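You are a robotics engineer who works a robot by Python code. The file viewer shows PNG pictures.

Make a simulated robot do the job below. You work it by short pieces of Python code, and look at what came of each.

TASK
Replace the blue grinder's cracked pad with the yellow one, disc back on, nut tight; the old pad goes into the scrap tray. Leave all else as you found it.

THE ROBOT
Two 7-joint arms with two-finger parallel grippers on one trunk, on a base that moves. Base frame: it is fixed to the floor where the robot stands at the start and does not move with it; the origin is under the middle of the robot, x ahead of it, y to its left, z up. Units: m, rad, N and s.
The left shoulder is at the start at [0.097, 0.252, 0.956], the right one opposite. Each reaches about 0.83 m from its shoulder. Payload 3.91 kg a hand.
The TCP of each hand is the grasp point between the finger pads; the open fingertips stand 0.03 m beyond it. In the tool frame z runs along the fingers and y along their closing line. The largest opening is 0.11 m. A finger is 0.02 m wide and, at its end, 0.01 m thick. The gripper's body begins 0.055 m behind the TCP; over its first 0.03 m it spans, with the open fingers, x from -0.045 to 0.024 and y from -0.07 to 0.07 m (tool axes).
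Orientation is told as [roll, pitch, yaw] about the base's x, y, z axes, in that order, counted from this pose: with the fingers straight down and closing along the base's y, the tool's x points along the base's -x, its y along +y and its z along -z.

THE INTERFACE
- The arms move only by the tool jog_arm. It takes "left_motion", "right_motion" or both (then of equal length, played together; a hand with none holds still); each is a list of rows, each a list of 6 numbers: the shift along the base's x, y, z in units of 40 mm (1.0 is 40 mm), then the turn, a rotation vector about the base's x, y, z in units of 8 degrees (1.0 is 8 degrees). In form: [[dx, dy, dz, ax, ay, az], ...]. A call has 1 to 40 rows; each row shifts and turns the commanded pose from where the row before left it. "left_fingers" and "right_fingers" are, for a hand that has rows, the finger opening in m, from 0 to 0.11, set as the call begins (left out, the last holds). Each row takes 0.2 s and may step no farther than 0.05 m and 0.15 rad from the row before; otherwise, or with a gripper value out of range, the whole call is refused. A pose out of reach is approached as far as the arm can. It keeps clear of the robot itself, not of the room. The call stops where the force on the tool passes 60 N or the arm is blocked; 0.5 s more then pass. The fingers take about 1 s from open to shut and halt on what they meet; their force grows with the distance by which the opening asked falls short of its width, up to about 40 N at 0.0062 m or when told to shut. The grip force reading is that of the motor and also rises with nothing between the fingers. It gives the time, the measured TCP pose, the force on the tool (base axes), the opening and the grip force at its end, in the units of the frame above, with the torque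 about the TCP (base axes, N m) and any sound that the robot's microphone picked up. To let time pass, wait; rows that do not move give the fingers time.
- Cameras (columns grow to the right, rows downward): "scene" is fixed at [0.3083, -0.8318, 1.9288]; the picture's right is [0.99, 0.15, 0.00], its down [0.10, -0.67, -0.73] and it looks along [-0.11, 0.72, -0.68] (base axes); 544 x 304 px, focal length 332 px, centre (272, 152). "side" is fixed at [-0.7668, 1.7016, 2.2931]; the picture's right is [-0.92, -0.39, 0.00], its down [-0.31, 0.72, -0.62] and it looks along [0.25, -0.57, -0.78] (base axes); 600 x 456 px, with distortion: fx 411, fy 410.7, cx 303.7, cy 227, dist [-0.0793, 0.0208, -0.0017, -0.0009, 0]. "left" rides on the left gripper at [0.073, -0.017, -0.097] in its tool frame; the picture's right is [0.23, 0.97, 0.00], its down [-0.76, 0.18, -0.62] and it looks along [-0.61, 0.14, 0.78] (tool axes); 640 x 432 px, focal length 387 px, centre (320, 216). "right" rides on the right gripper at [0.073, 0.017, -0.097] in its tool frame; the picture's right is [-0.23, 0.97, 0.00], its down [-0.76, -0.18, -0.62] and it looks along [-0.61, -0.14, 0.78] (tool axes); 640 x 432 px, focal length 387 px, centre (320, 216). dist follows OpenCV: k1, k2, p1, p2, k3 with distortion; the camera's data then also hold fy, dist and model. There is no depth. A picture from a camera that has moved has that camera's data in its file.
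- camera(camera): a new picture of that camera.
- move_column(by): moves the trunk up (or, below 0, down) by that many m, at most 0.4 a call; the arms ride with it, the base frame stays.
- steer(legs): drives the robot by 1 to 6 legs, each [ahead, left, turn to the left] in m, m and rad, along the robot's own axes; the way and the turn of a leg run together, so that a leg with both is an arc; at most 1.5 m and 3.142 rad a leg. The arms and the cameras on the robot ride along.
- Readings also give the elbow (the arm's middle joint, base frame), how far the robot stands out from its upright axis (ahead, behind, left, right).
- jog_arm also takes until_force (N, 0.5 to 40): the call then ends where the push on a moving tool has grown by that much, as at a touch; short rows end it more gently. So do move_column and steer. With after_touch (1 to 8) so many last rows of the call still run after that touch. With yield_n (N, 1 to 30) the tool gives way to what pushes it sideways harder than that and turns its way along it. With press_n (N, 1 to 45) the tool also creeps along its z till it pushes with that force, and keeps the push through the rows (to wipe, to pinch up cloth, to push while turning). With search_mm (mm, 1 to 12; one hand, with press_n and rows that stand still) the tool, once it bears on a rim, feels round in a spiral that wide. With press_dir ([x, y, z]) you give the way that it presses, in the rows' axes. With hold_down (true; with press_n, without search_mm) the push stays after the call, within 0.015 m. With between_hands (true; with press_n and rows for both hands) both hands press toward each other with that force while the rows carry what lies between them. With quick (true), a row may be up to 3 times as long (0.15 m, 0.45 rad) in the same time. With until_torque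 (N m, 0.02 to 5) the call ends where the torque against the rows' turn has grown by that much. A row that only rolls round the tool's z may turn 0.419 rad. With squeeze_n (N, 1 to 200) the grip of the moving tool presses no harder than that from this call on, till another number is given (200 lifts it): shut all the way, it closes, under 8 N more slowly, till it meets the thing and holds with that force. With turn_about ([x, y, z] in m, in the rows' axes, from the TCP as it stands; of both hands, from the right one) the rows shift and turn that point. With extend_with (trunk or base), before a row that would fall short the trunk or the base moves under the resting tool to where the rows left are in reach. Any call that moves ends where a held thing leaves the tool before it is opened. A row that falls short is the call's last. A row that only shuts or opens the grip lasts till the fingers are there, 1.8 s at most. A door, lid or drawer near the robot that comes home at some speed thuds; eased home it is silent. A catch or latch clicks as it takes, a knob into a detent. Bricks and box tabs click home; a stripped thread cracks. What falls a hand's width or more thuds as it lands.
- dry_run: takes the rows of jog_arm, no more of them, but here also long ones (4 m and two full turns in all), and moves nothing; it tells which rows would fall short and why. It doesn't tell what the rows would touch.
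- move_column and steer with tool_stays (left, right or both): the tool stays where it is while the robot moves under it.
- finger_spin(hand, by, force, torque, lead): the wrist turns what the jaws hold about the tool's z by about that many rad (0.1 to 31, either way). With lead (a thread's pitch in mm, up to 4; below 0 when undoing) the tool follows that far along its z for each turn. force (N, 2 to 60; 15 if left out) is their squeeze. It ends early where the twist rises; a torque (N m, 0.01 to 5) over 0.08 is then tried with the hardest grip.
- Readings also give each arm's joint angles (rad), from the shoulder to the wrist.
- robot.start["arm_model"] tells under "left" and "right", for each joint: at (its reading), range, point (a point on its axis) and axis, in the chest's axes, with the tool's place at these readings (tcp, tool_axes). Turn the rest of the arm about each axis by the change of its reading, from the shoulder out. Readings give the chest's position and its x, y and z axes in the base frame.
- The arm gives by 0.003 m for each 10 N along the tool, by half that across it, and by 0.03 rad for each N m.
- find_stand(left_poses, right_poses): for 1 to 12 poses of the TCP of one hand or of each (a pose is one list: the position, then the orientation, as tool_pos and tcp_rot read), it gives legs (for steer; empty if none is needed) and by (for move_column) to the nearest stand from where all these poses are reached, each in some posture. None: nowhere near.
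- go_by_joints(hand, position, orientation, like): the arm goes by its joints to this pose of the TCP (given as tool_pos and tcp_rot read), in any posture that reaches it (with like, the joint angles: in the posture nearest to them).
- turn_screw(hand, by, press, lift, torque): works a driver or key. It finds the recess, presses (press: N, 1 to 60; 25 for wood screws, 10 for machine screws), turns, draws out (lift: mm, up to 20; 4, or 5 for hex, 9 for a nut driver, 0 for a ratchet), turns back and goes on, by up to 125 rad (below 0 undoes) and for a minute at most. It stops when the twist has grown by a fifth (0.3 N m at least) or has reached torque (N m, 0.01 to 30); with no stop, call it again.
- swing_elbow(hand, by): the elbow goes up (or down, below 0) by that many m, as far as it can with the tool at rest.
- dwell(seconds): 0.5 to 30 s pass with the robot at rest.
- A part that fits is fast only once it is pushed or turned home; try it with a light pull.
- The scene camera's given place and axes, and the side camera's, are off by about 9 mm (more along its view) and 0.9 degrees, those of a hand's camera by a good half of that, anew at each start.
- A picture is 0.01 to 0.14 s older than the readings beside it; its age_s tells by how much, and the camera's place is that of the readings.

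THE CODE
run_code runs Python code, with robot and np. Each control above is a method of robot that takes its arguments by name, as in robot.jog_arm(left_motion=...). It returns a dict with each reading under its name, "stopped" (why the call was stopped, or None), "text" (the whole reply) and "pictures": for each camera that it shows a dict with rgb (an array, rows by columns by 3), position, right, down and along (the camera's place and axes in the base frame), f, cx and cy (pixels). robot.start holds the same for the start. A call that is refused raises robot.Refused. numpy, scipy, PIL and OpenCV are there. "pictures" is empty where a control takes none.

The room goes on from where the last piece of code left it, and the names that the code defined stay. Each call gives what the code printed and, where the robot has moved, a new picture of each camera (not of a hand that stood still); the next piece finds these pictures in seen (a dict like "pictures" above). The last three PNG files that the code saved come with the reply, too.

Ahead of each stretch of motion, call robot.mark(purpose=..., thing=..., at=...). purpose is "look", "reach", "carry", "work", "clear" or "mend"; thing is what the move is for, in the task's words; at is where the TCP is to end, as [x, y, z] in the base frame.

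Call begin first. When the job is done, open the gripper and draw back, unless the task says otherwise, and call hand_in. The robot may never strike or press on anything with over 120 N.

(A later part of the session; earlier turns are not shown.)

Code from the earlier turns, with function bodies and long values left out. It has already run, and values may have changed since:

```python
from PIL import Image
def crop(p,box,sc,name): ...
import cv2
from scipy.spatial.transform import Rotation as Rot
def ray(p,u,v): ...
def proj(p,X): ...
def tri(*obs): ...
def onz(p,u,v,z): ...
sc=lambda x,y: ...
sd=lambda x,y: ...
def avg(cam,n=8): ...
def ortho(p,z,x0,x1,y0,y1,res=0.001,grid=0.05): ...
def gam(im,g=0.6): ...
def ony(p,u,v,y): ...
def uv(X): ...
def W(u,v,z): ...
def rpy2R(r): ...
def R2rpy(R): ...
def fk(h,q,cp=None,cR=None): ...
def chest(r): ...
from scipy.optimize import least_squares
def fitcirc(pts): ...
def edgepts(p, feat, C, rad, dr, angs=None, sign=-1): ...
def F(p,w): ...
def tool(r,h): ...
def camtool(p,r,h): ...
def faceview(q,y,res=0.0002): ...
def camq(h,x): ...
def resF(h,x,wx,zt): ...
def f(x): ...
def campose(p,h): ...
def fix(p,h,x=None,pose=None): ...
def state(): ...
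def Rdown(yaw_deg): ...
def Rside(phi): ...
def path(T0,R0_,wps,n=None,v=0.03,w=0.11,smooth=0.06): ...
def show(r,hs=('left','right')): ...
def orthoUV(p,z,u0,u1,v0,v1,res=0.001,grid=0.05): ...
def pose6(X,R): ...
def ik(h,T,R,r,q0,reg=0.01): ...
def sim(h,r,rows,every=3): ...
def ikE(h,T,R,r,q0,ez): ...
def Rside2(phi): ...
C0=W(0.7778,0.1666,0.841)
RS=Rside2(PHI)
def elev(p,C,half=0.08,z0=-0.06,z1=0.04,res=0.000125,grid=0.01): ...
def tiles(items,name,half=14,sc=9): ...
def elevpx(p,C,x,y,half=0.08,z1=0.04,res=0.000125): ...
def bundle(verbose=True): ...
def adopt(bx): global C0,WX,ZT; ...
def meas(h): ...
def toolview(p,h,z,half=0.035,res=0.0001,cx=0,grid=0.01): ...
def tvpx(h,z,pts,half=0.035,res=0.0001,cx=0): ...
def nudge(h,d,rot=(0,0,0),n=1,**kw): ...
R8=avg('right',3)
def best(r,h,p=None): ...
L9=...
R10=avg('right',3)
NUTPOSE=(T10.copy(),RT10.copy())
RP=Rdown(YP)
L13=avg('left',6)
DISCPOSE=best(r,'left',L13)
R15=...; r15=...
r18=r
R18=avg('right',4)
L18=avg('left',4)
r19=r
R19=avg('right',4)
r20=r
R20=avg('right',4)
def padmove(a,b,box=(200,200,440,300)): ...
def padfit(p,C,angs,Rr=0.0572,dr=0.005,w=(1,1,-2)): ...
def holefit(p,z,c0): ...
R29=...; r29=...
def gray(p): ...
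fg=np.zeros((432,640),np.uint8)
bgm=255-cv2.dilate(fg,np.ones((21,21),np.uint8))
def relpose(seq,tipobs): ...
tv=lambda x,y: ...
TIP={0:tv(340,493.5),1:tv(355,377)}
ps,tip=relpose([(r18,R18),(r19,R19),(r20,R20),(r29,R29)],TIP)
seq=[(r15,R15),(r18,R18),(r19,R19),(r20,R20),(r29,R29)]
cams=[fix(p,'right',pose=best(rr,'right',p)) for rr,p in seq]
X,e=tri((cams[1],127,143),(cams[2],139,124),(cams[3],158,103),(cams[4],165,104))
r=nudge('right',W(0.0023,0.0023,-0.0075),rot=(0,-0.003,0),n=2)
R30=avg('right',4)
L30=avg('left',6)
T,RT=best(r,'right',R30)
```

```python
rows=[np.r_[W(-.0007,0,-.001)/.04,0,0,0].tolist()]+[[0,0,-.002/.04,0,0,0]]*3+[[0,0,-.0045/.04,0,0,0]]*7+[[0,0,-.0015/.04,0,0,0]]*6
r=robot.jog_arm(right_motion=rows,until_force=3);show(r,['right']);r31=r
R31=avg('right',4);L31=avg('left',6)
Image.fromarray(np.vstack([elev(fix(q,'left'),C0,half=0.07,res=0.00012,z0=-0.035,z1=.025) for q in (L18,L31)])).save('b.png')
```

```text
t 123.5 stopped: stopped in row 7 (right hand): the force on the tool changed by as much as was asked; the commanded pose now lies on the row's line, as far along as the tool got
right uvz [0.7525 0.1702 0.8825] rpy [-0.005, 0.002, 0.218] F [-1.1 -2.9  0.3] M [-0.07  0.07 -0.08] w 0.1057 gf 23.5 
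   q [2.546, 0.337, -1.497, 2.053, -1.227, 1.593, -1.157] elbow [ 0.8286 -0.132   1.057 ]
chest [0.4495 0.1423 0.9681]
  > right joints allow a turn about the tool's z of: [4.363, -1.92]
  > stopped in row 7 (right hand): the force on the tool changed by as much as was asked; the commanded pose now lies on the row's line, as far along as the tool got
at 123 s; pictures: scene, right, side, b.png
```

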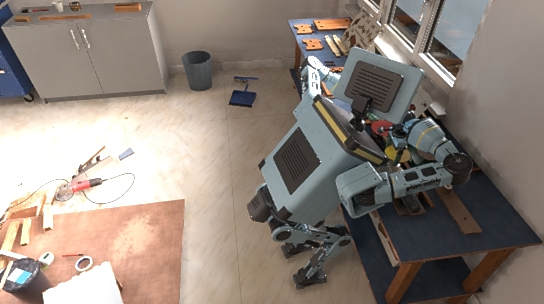

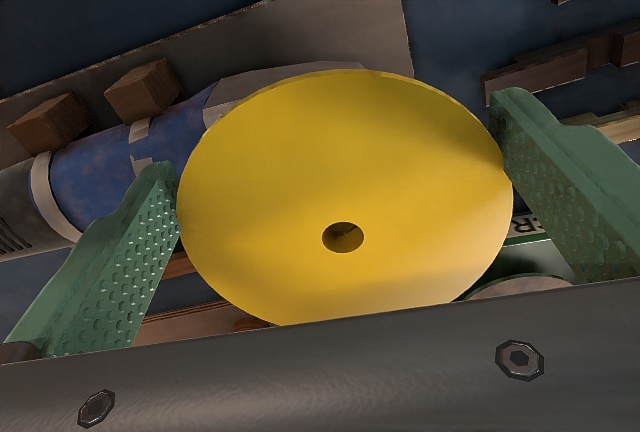

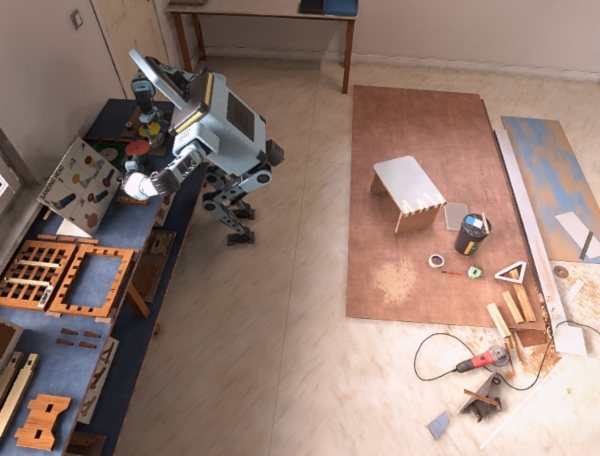

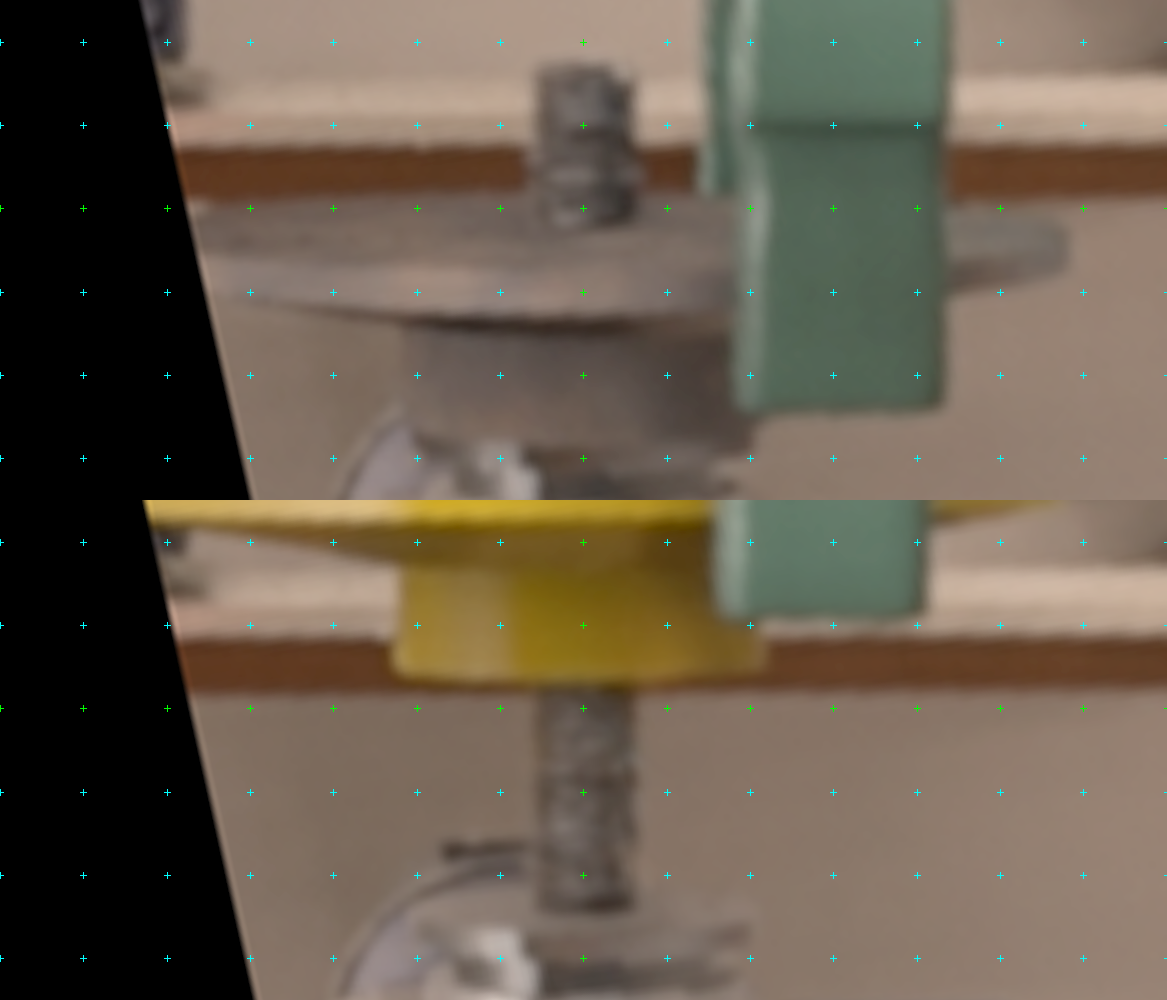

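```python
rows=[np.r_[W(-.0008,-.0012,-.002)/.04,0,0,0].tolist()]+[[0,0,-.0048/.04,0,0,0]]*5+[[0,0,-.0015/.04,0,0,0]]*6
r=robot.jog_arm(right_motion=rows,until_force=4);show(r,['right']);r32=r
R32=avg('right',4);L32=avg('left',6)
Image.fromarray(np.vstack([elev(fix(q,'left'),C0,half=0.07,res=0.00012,z0=-0.035,z1=.025) for q in (L18,L32)])).save('b.png')
Image.fromarray(np.hstack([toolview(q,'right',0.016,half=0.07,res=0.0002,cx=-.02) for q in (R18,R32)])).save('a.png')
```

```text
t 126.2 stopped: stopped in row 11 (right hand): the force on the tool changed by as much as was asked; the commanded pose now lies on the row's line, as far along as the tool got
right uvz [0.7511 0.168  0.8512] rpy [-0.002, 0.0, 0.22] F [ 0.  -0.5  1. ] M [ 0.04 -0.    0.01] w 0.1057 gf 23.2 
   q [2.496, 0.346, -1.536, 2.093, -1.3, 1.557, -1.138] elbow [ 0.8312 -0.1278  1.0383]
chest [0.4497 0.1426 0.968 ]
  > right joints allow a turn about the tool's z of: [4.363, -1.92]
  > stopped in row 11 (right hand): the force on the tool changed by as much as was asked; the commanded pose now lies on the row's line, as far along as the tool got
at 126 s; pictures: scene, right, side, b.png, a.png
```

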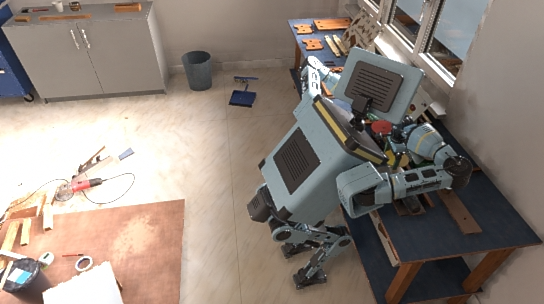

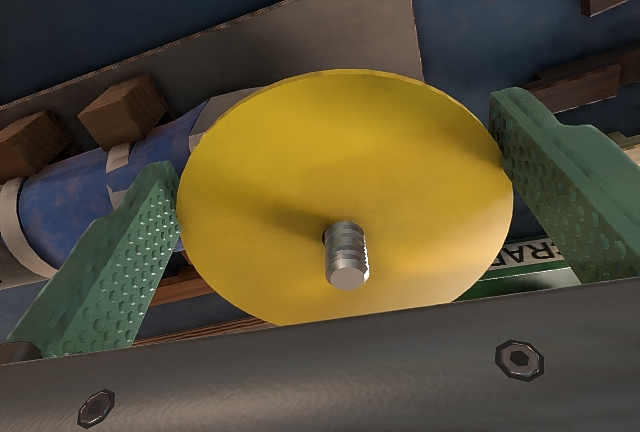

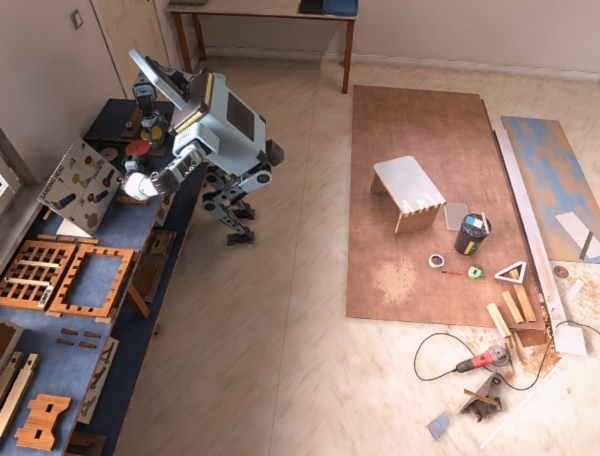

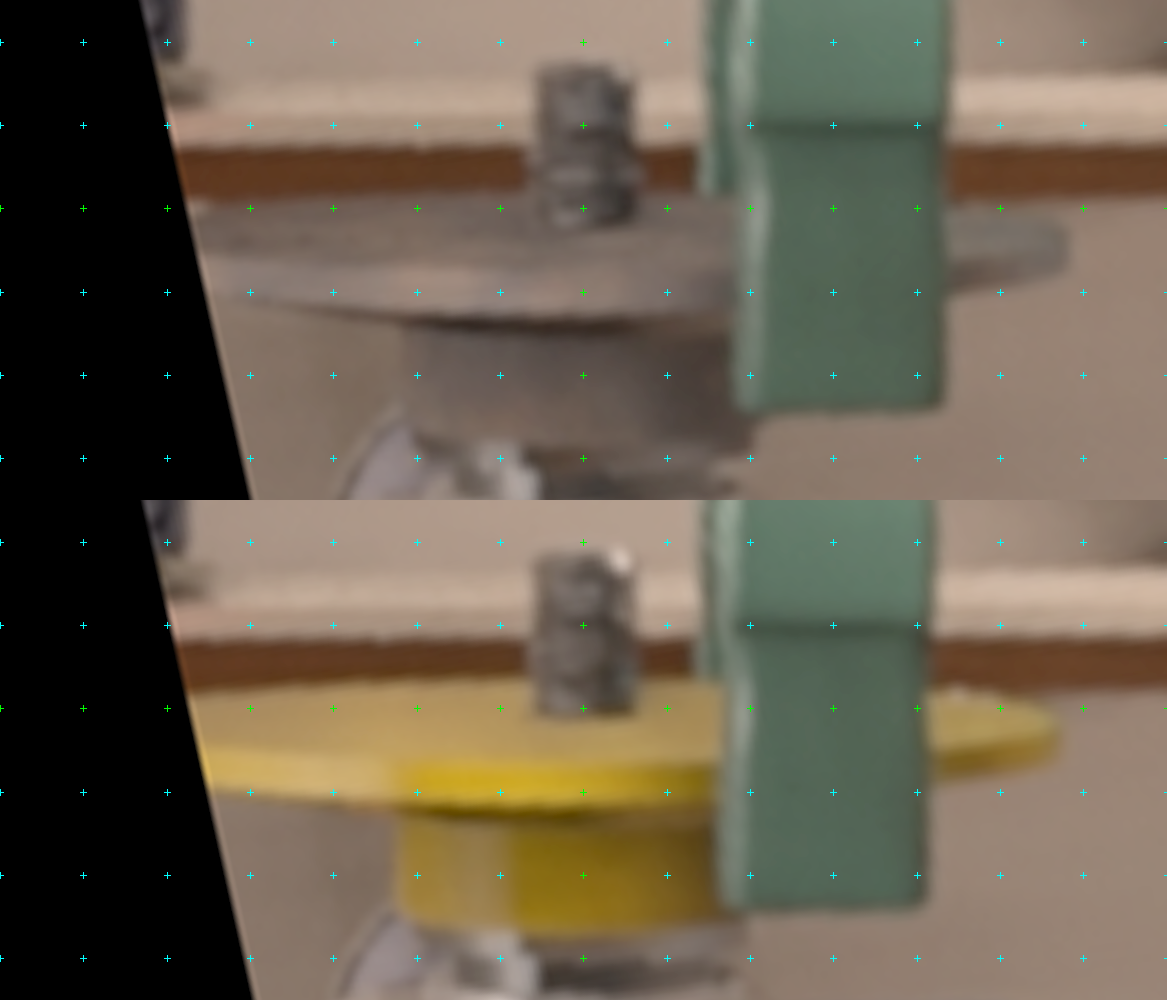

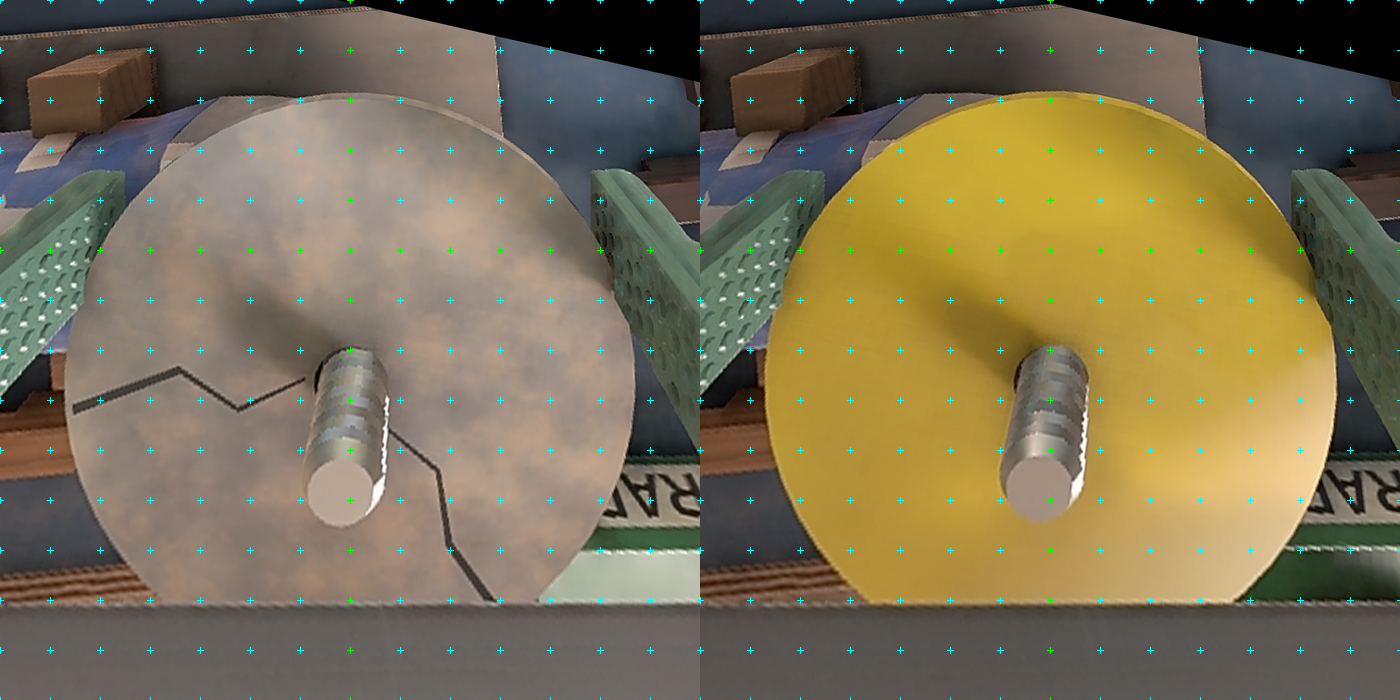

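```python
T,RT=best(r,'right',R32)
Th=W(0.765,0.16,0.955)
robot.mark(purpose="clear",thing="the yellow pad",at=Th.round(4).tolist())
rows=[[0]*6]+path(T,RT,[(T+RP[:,0]*.008+[0,0,.002],None),(T+RP[:,0]*.008+[0,0,.045],None),(Th,None)],n=8,smooth=.04)
r=robot.jog_arm(right_motion=rows,right_fingers=0.11);show(r,['right']);r33=r
R33=avg('right',4);L33=avg('left',4)
TL,RL=best(r,'left',L33);print(uv(TL),uv(DISCPOSE[0]),R2rpy(DISCPOSE[1]))
Td=W(0.7697,0.2548,0.868)
rows=path(TL,RL,[(Td+[0,0,.008]-RS[:,2]*.03,DISCPOSE[1]),(Td,None)],n=11)
robot.mark(purpose="carry",thing="the disc",at=DISCPOSE[0].round(4).tolist())
r=robot.jog_arm(left_motion=rows);show(r);r34=r
R34=avg('right',4);L34=avg('left',6)
Image.fromarray(np.vstack([elev(fix(q,'left'),C0,half=0.07,res=0.00012,z0=-0.02,z1=.05) for q in (L13,L34)])).save('b.png')
Image.fromarray(np.vstack([R33['rgb'],R34['rgb']])).save('a.png')
```

```text
t 128.5 stopped: None
right uvz [0.7648 0.1608 0.956 ] rpy [-0.002, 0.0, 0.22] F [0.2 0.3 0.2] M [0.02 0.   0.03] w 0.1099 gf 0.0 
   q [2.641, 0.358, -1.389, 1.936, -1.098, 1.724, -1.239] elbow [ 0.8131 -0.1384  1.0851]
chest [0.4504 0.1421 0.9665]
  > right joints allow a turn about the tool's z of: [4.363, -1.745]
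[0.7532 0.4271 0.8832] [0.7699 0.2559 0.8373] [ 1.57049047 -0.00440785 -2.7584646 ]
t 131.1 stopped: None
left uvz [0.7686 0.2545 0.8701] rpy [1.571, -0.008, -2.757] F [0.8 0.5 0.2] M [ 0.01  0.02 -0.01] w 0.0012 gf 40.0 
   q [-0.457, 2.342, 0.724, 2.192, 0.904, 0.693, -1.051] elbow [0.6065 0.655  1.042 ]
right uvz [0.7647 0.1608 0.9556] rpy [-0.002, 0.0, 0.22] F [-0.3 -0.7  0.2] M [ 0.01 -0.03  0.03] w 0.1099 gf 0.0 
   q [2.639, 0.358, -1.391, 1.937, -1.1, 1.723, -1.237] elbow [ 0.8191 -0.1359  1.0886]
chest [0.4497 0.1413 0.9673]
  > left joints allow a turn about the tool's z of: [2.793, -4.189]
at 131 s; pictures: scene, right, left, side, b.png, a.png
```

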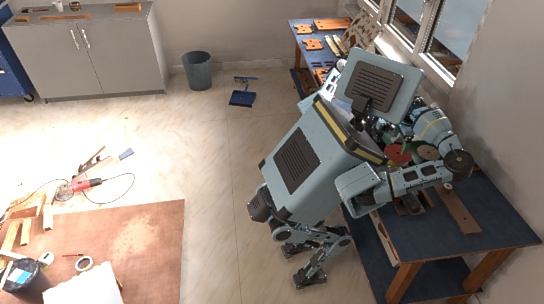

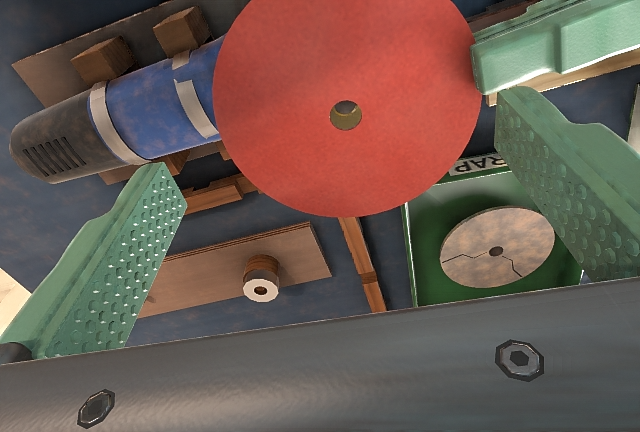

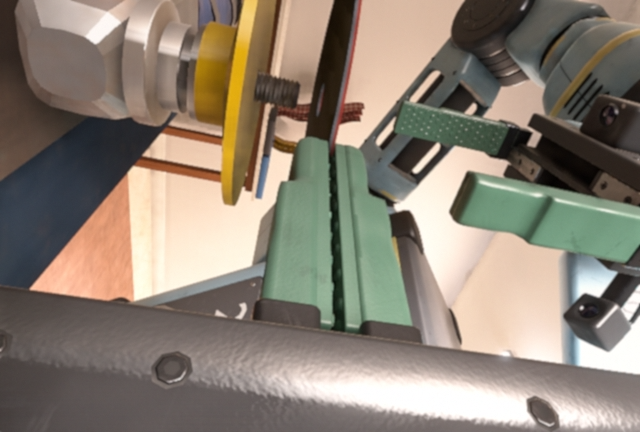

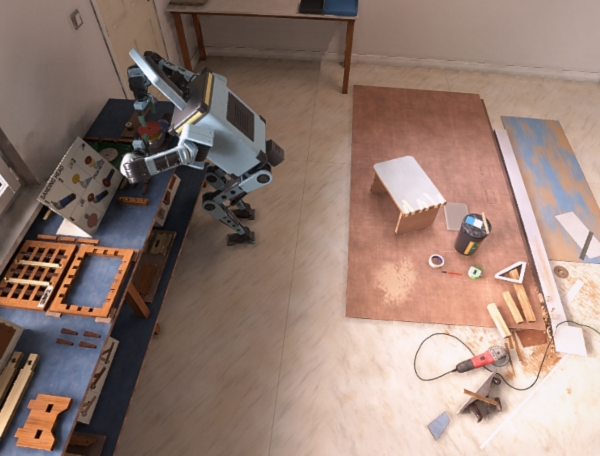

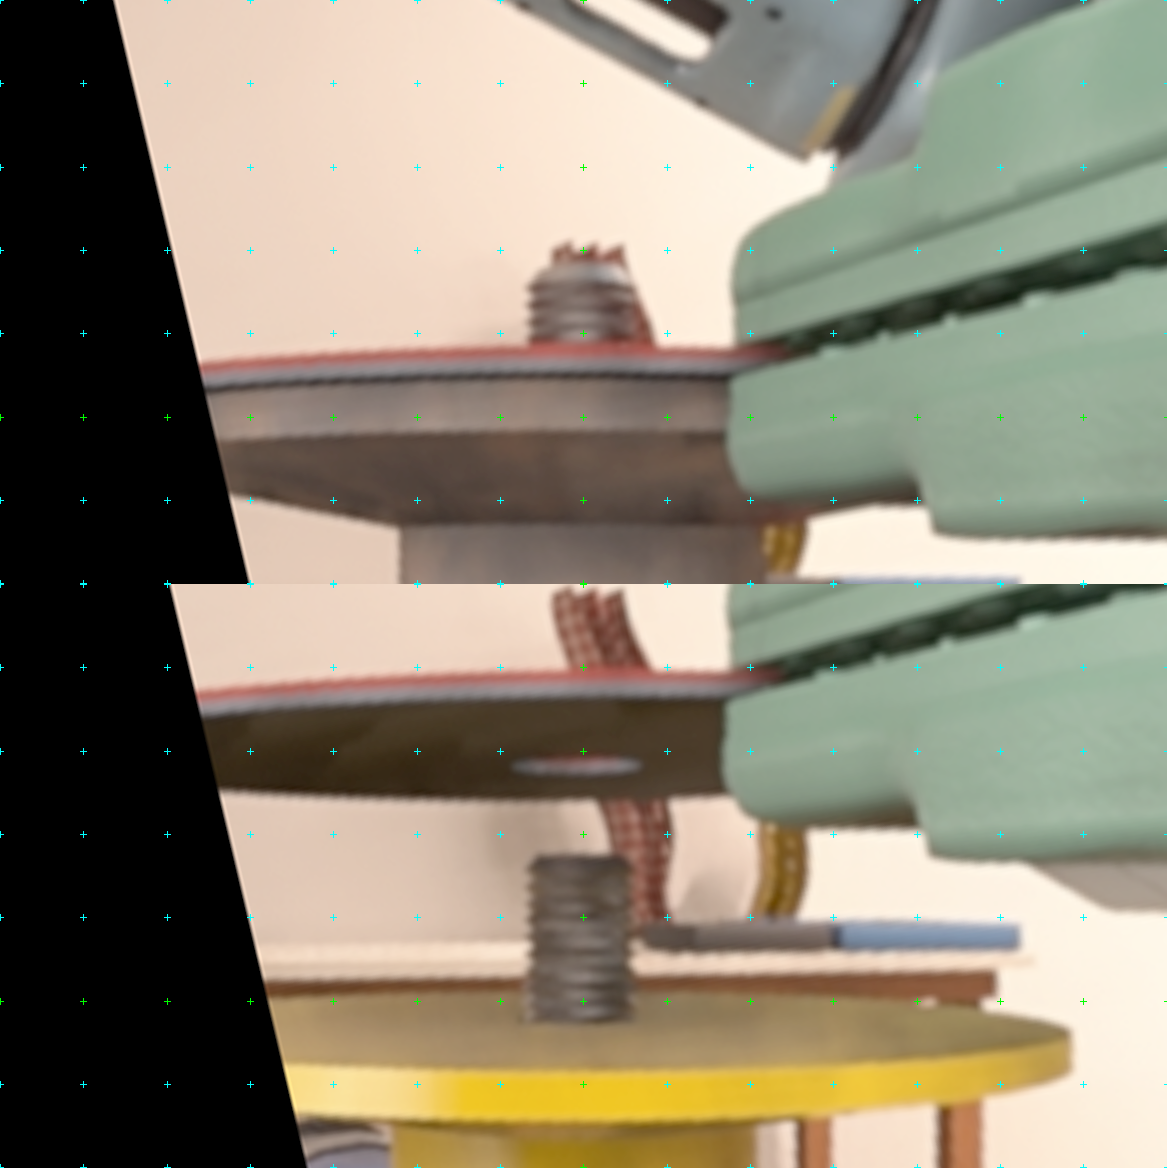

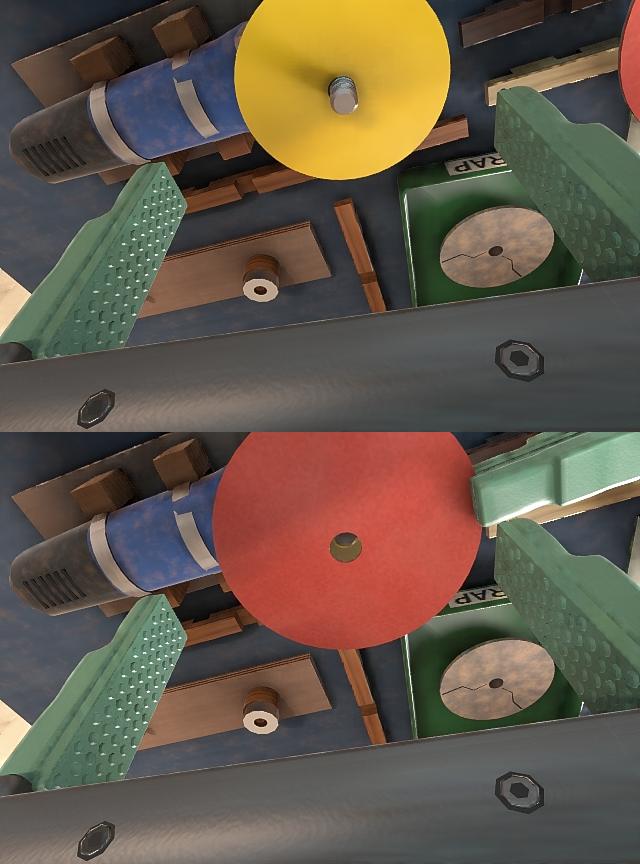

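```python
ps=best(r34,'right',R34);c33=fix(R33,'right',pose=ps);c34=fix(R34,'right',pose=ps)
print(padmove(R33,R34,(10,20,200,170)))
e,_=edgepts(c34,F(R34,[1,-1,0]),onz(c34,346,115,.868),.0622,.004,angs=np.radians(np.arange(-110,85,3)));x,m=fitcirc(e);print(uv([x[0],x[1],.868]),x[2],m)
Image.fromarray(np.hstack([gam(orthoUV(c,z,0.76,0.795,0.15,0.185,0.00005,0.005)) for c,z in ((c33,.8562),(c34,.868))])).save('a.png')
```

```text
((0.06528251957188047, 0.19145584590991405), 0.9263889553811815)
[0.7779 0.167  0.868 ] 0.06262803245976382 6.481267337708763e-05
at 131 s; pictures: a.png
```

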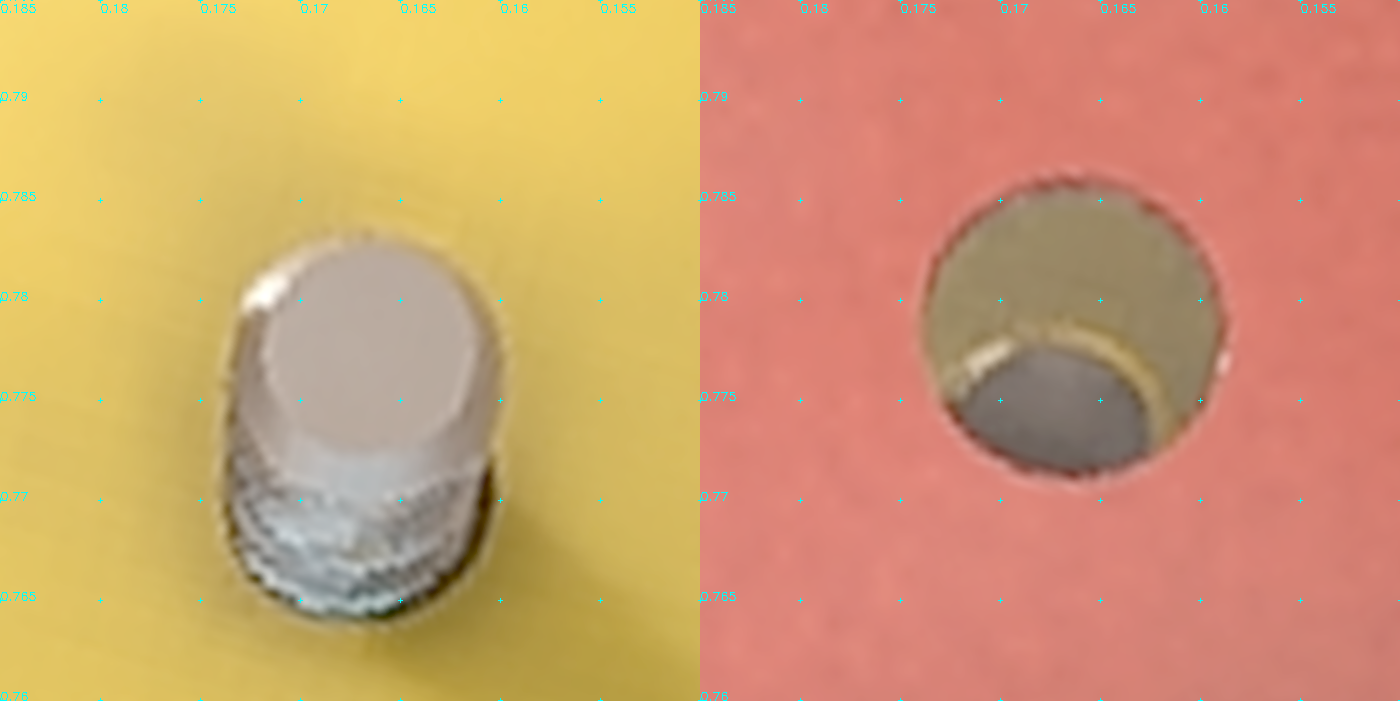

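```python
rows=[np.r_[W(-.0004,.0001,-.004)/.04,0,0,0].tolist()]+[[0,0,-.004/.04,0,0,0]]*4
r=robot.jog_arm(left_motion=rows,until_force=3);show(r,['left']);r35=r
R35=avg('right',4);L35=avg('left',6)
Image.fromarray(elev(fix(L35,'left'),C0,half=0.07,res=0.00012,z0=-0.02,z1=.05)).save('b.png')
Image.fromarray(gam(orthoUV(fix(R35,'right',pose=ps),0.848,0.74,0.82,0.09,0.25,0.00015,0.01))).save('a.png')
```

```text
t 132.5 stopped: None
left uvz [0.7677 0.2562 0.8473] rpy [1.571, -0.008, -2.757] F [ 0.7 -0.   0.5] M [ 0.02 -0.03 -0.03] w 0.0012 gf 39.8 
   q [-0.522, 2.349, 0.724, 2.173, 0.894, 0.702, -1.1] elbow [0.6129 0.6555 1.028 ]
chest [0.4498 0.1413 0.9673]
  > left joints allow a turn about the tool's z of: [2.618, -4.189]
at 133 s; pictures: scene, left, side, b.png, a.png
```

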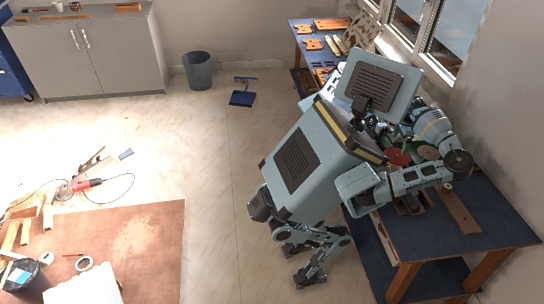

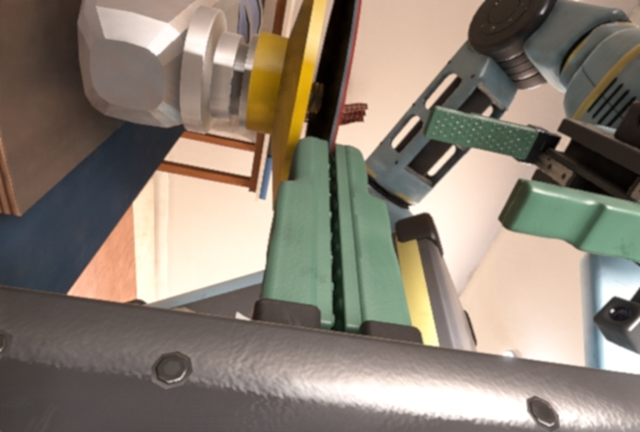

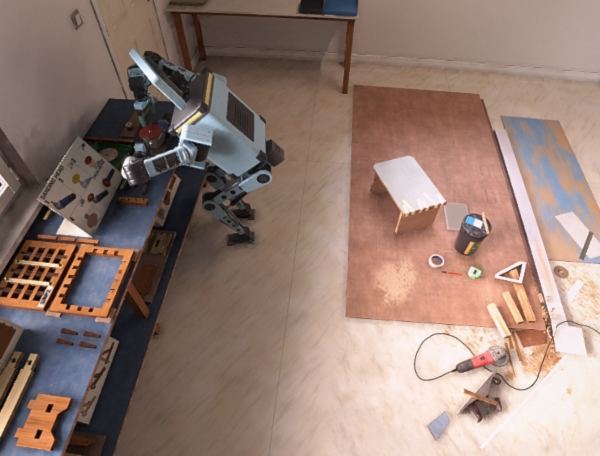

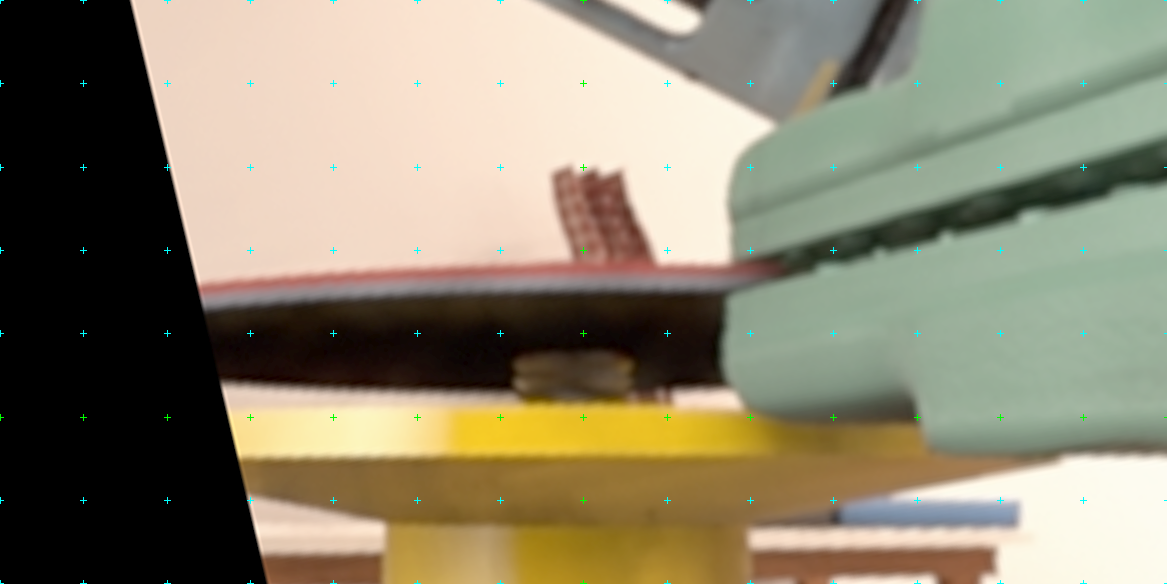

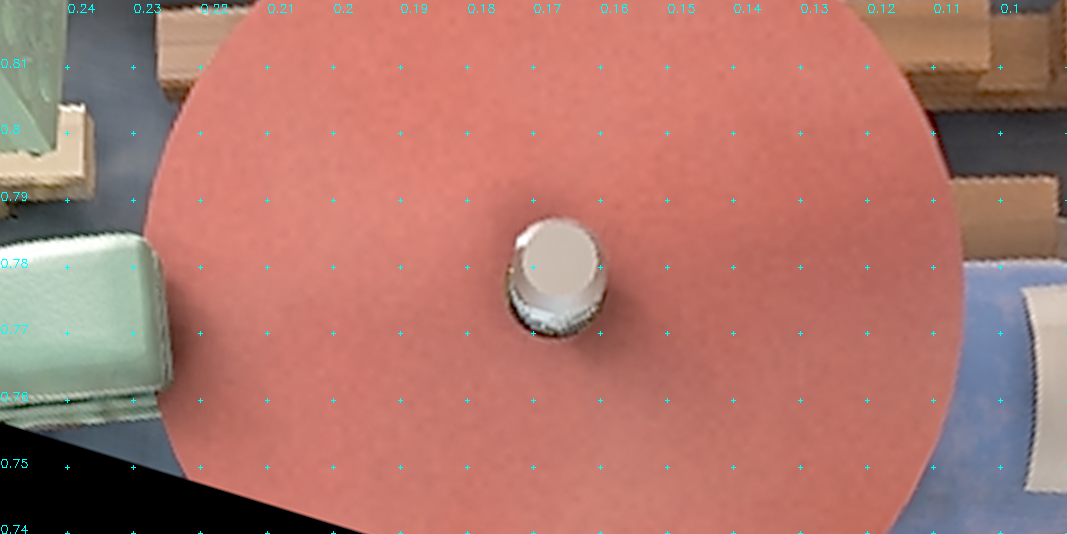

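```python
r=nudge('left',W(0.0003,0,-.0092),n=4,until_force=3);show(r,['left'])
TL,RL=best(r,'left')
if TL[2]<0.8415:
    Tb=TL-RL[:,2]*0.065+[0,0,.012]
    robot.mark(purpose="clear",thing="the disc",at=Tb.round(4).tolist())
    r=robot.jog_arm(left_motion=[[0]*6]*2,left_fingers=0.016);show(r,['left'])
    T,RT=ps
    Tn=W(0.9905,0.021,0.83)
    rows_r=path(T,RT,[(W(0.95,0.045,0.92),NUTPOSE[1]),(Tn+[0,0,.025],None),(Tn,None)],n=12)
    rows_l=path(TL,RL,[(TL-RL[:,2]*.02,None),(Tb,None)],n=7)+[[0]*6]*5
    if r['left_grip_width']>.012:
        robot.mark(purpose="reach",thing="the nut",at=NUTPOSE[0].round(4).tolist())
        r=robot.jog_arm(left_motion=rows_l,right_motion=rows_r,right_fingers=0.055);show(r);r36=r
        R36=avg('right',4);L36=avg('left',6)
        Image.fromarray(np.vstack([elev(fix(q,'left'),C0,half=0.07,res=0.00012,z0=-0.035,z1=.025) for q in (L9,L36)])).save('b.png')
        T,RT=best(r,'right',R36);zz=T[2]-(NUTPOSE[0][2]-.019);print(zz,uv(NUTPOSE[0]))
        Image.fromarray(toolview(R36,'right',zz)).save('a.png')
```

```text
t 134.0 stopped: stopped in row 4 (left hand): the force on the tool changed by as much as was asked; the commanded pose now lies on the row's line, as far along as the tool got
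left uvz [0.7698 0.2536 0.8391] rpy [1.571, -0.008, -2.757] F [ 0.7 -0.3 -0.5] M [ 0.01 -0.   -0.02] w 0.0012 gf 39.8 
   q [-0.546, 2.356, 0.728, 2.162, 0.894, 0.702, -1.115] elbow [0.6162 0.6544 1.0206]
chest [0.4497 0.1413 0.9673]
  > left joints allow a turn about the tool's z of: [2.618, -4.189]
  > stopped in row 4 (left hand): the force on the tool changed by as much as was asked; the commanded pose now lies on the row's line, as far along as the tool got
t 134.8 stopped: None
left uvz [0.7691 0.256  0.8419] rpy [1.571, -0.008, -2.755] F [ 0.5 -0.3  0. ] M [-0.02 -0.   -0.01] w 0.0158 gf 0.1 
   q [-0.543, 2.354, 0.726, 2.162, 0.89, 0.705, -1.11] elbow [0.6158 0.6551 1.0224]
chest [0.4497 0.1413 0.9673]
  > left_mean force: [-0.1, -0.07, 0.04]
  > right_mean force: [0.12, 0.0, 0.09]
  > left joints allow a turn about the tool's z of: [2.618, -4.189]
t 137.6 stopped: None
left uvz [0.7633 0.3189 0.8514] rpy [1.571, -0.008, -2.755] F [ 1.  -0.8  0.3] M [0.02 0.02 0.04] w 0.0158 gf 0.0 
   q [-0.382, 2.225, 0.553, 2.14, 0.709, 0.848, -0.942] elbow [0.5693 0.6804 1.04  ]
right uvz [0.9906 0.022  0.8296] rpy [0.001, 0.002, 0.055] F [-0.5  0.1  0.2] M [-0.02 -0.02 -0.04] w 0.0559 gf 0.1 
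   q [2.368, 0.663, -1.574, 1.541, -1.468, 1.649, -1.84] elbow [ 0.8153 -0.2303  0.993 ]
chest [0.4497 0.1413 0.9675]
  > left joints allow a turn about the tool's z of: [2.618, -4.189]
  > right joints allow a turn about the tool's z of: [4.887, -1.047]
0.06182126646618569 [0.9899 0.0213 0.7865]
at 138 s; pictures: scene, right, left, side, b.png, a.png
```

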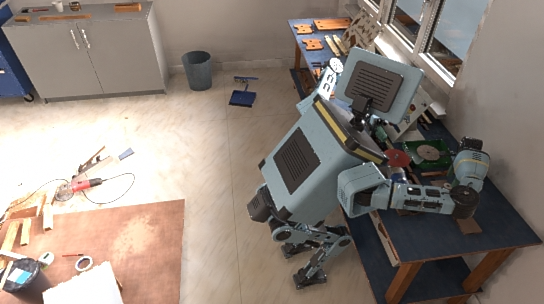

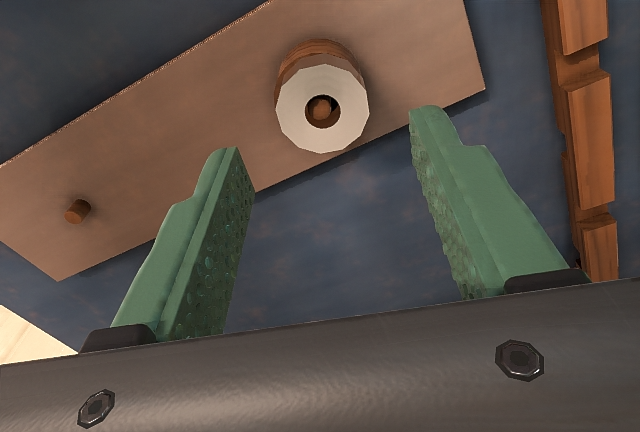

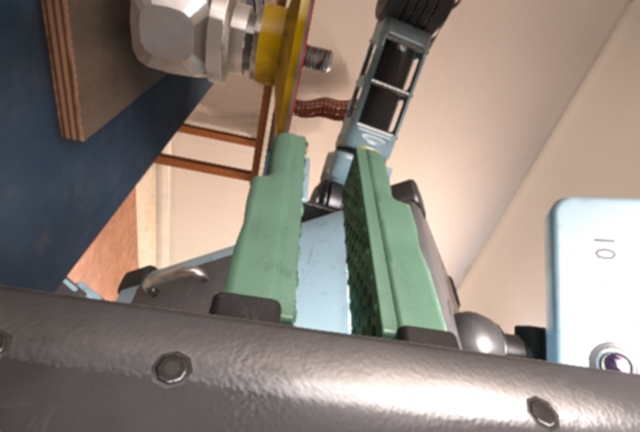

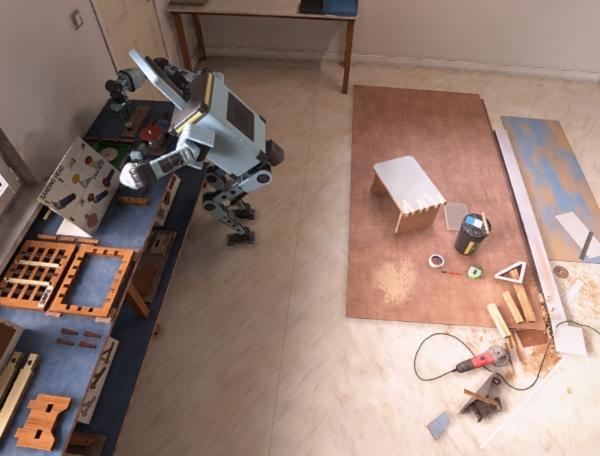

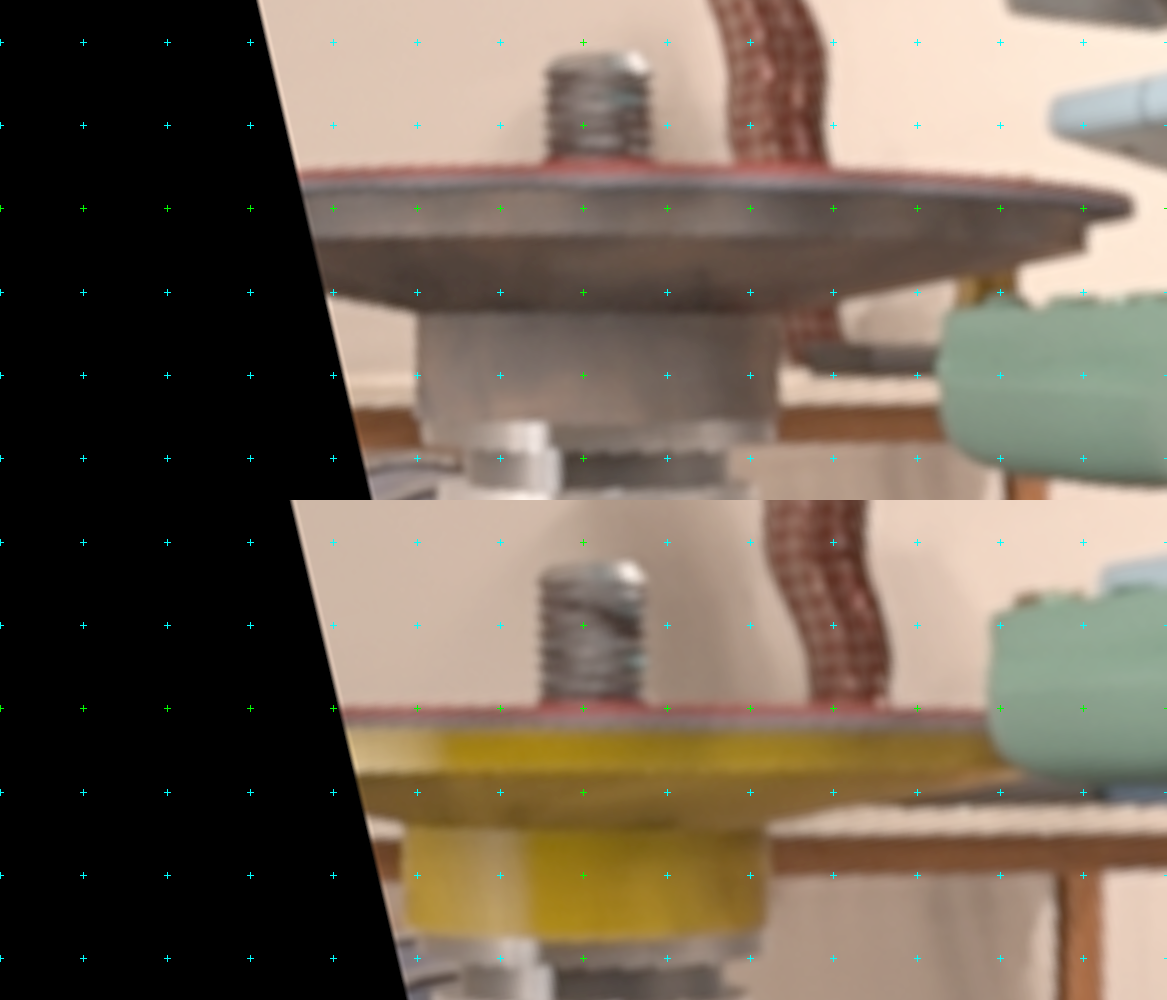

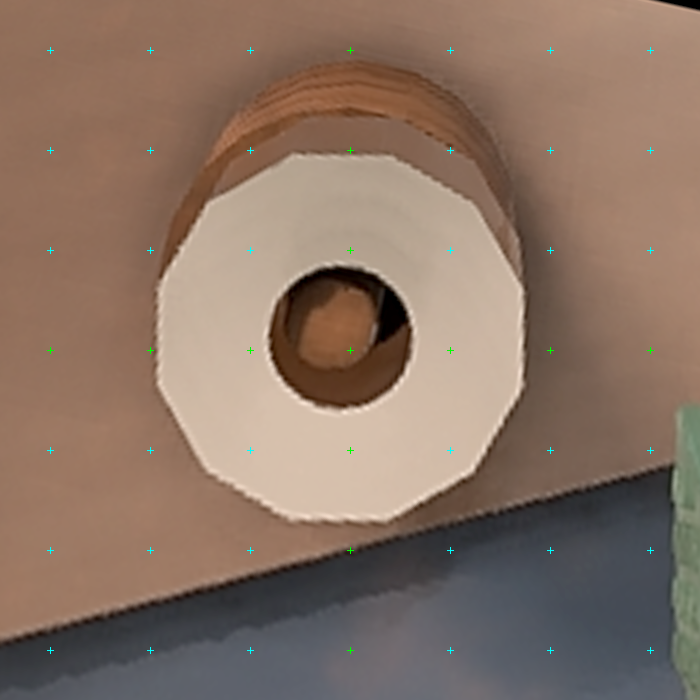

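```python
Tg=T+RT@np.array([0.0011,-0.0009,0.0618-0.0188])
r=robot.jog_arm(right_motion=path(T,RT,[(Tg,None)],n=4),right_fingers=0.046);show(r,['right']);r37=r
R37=avg('right',4)
print(holefit(R37,.0188,[0,0]),holefit(R8,.0188,[0,0]))
Image.fromarray(np.hstack([toolview(q,'right',.0188) for q in (R10,R37)])).save('a.png')
```

```text
t 138.8 stopped: None
right uvz [0.9898 0.0198 0.7875] rpy [0.001, 0.002, 0.055] F [-0.2 -0.6  0. ] M [-0.04 -0.01  0.04] w 0.0459 gf 0.1 
   q [2.299, 0.679, -1.595, 1.571, -1.522, 1.583, -1.829] elbow [ 0.8183 -0.2356  0.97  ]
chest [0.4497 0.1412 0.9675]
  > right joints allow a turn about the tool's z of: [4.887, -1.047]
(array([0.00036, 0.00123, 0.00712]), np.float64(3.443791173069399e-05)) (array([-1.00e-05, -6.00e-05,  7.18e-03]), np.float64(3.5091641720332804e-05))
at 139 s; pictures: scene, right, side, a.png
```

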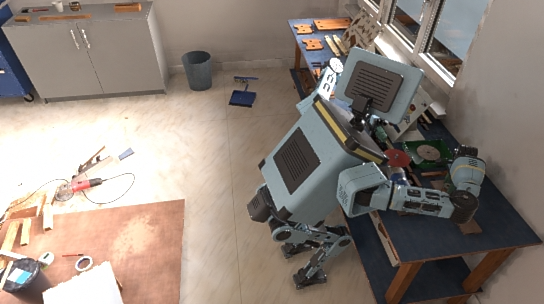

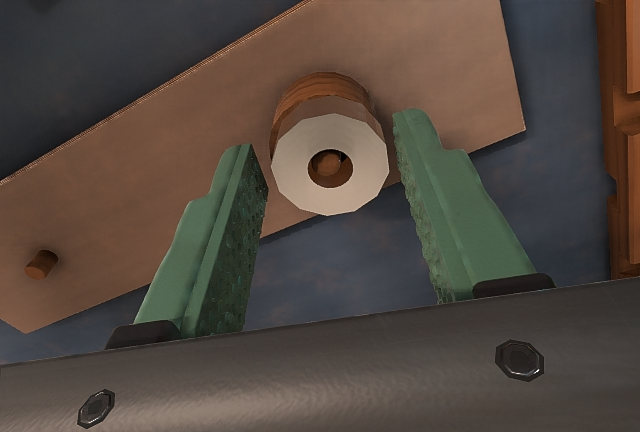

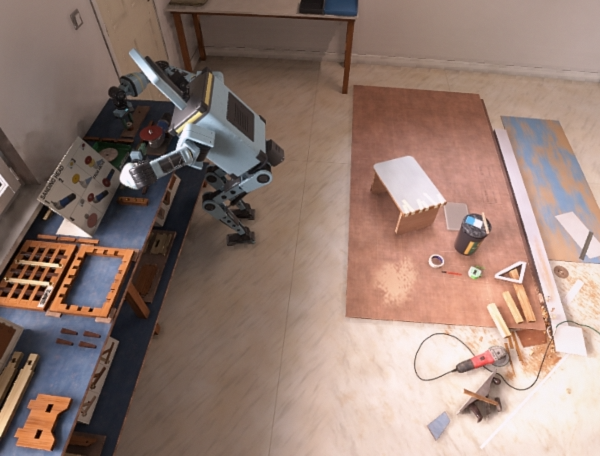

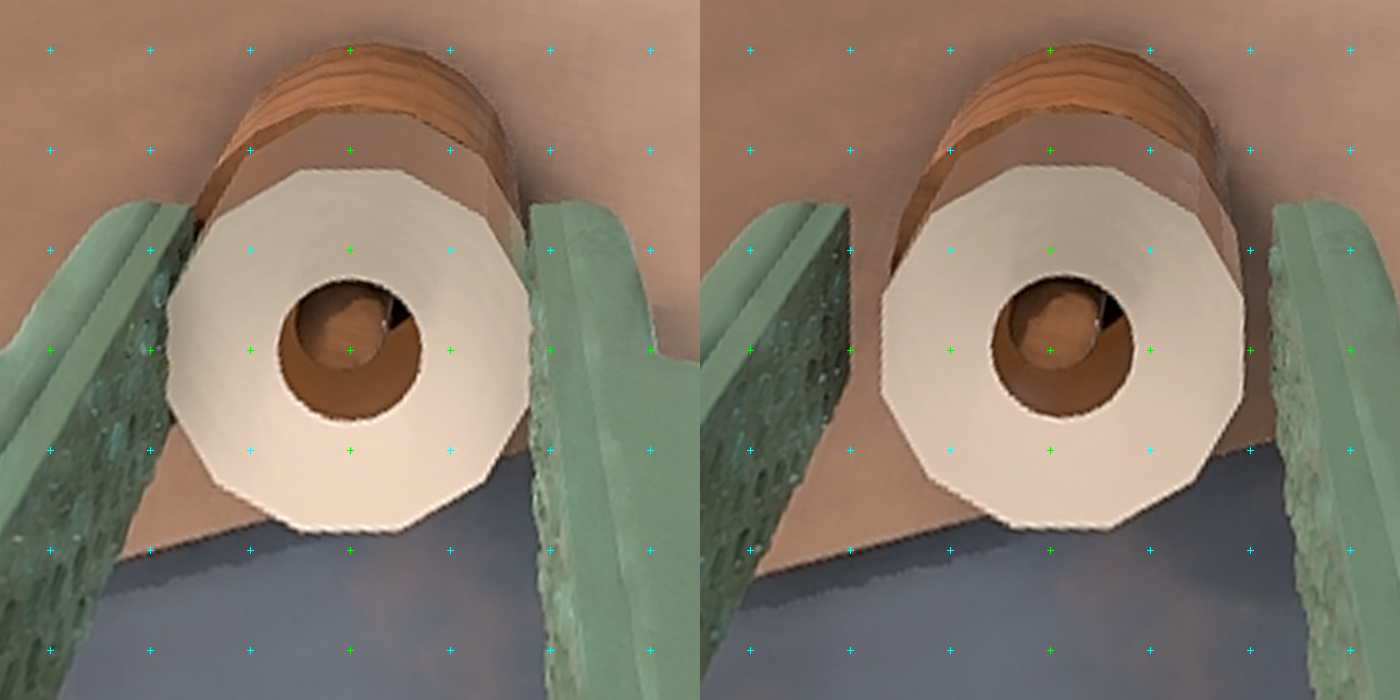

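```python
r=robot.jog_arm(right_motion=[[0]*6],right_fingers=0.0,squeeze_n=30);show(r,['right'])
R38=avg('right',3);print(holefit(R38,.0188,[0,0]))
if abs(r['right_grip_width']-.0364)<.0015:
    T,RT=best(r,'right',R38);Ts=np.r_[C0[:2],0.899];RN=Rdown(70)
    Tu=T+[0,0,.02]
    rows=path(T,RT,[(Tu,None)],n=3)+path(Tu,RT,[(W(0.965,0.04,0.89),Rdown(5)),(W(0.83,0.13,0.92),Rdown(55)),(Ts+[0,0,.012],RN),(Ts,None)],n=17,smooth=.04)
    d=robot.dry_run(right_motion=rows)['text'];print(d,np.abs(rows).max(0))
    if d.startswith('every'):
        robot.mark(purpose="carry",thing="the nut",at=np.r_[C0[:2],0.881].round(4).tolist())
        r=robot.jog_arm(right_motion=rows);show(r,['right']);r39=r
        R39=avg('right',4);L39=avg('left',6)
        Image.fromarray(elev(fix(L39,'left'),C0,half=0.05,res=0.0001,z0=-0.01,z1=.05)).save('b.png')
        print(holefit(R39,.0188,[0,0]));T,RT=best(r,'right',R39);print(uv(T))
        for q,z in ((R8,.046),(R39,T[2]-C0[2])):
            print(padfit(q,[0,0,z],np.r_[45:100:2,168:192:2,260:315:2],Rr=.0622,w=(1,-1,0))[:2])
```

```text
t 139.6 stopped: None
right uvz [0.9898 0.0198 0.7877] rpy [0.001, 0.002, 0.055] F [ 0.  -0.2  0.1] M [ 0.04  0.05 -0.05] w 0.0363 gf 27.7 
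   q [2.299, 0.679, -1.595, 1.571, -1.522, 1.583, -1.831] elbow [ 0.8183 -0.2356  0.97  ]
chest [0.4497 0.1413 0.9675]
  > left_mean force: [0.3, -0.34, 0.1]
  > right_mean force: [-0.23, 0.12, 0.05]
  > right joints allow a turn about the tool's z of: [4.887, -1.047]
(array([ 2.90e-04, -2.00e-05,  7.14e-03]), np.float64(1.9772528049777447e-05))
every row is in reach [0.5487563  0.18170225 0.61787368 0.00228755 0.00548763 0.69974342]
t 144.0 stopped: None
right uvz [0.777  0.168  0.8982] rpy [0.003, 0.0, 1.511] F [ 0.2  0.4 -0.6] M [-0.   -0.01  0.03] w 0.0363 gf 27.7 
   q [2.456, 0.346, -1.368, 1.976, -1.267, 1.735, -2.501] elbow [ 0.8318 -0.1263  1.0308]
chest [0.4504 0.1435 0.9663]
  > right joints allow a turn about the tool's z of: [5.585, -0.524]
(array([ 0.0003 , -0.     ,  0.00714]), np.float64(2.9620942665749446e-05))
[0.7775 0.1677 0.8978]
(array([ 0.00069341, -0.00016877,  0.04627447]), np.float64(6.59487441315651e-05))
(array([ 0.00087045, -0.00160182,  0.06007244]), np.float64(3.849857732838788e-05))
at 144 s; pictures: scene, right, side, b.png
```

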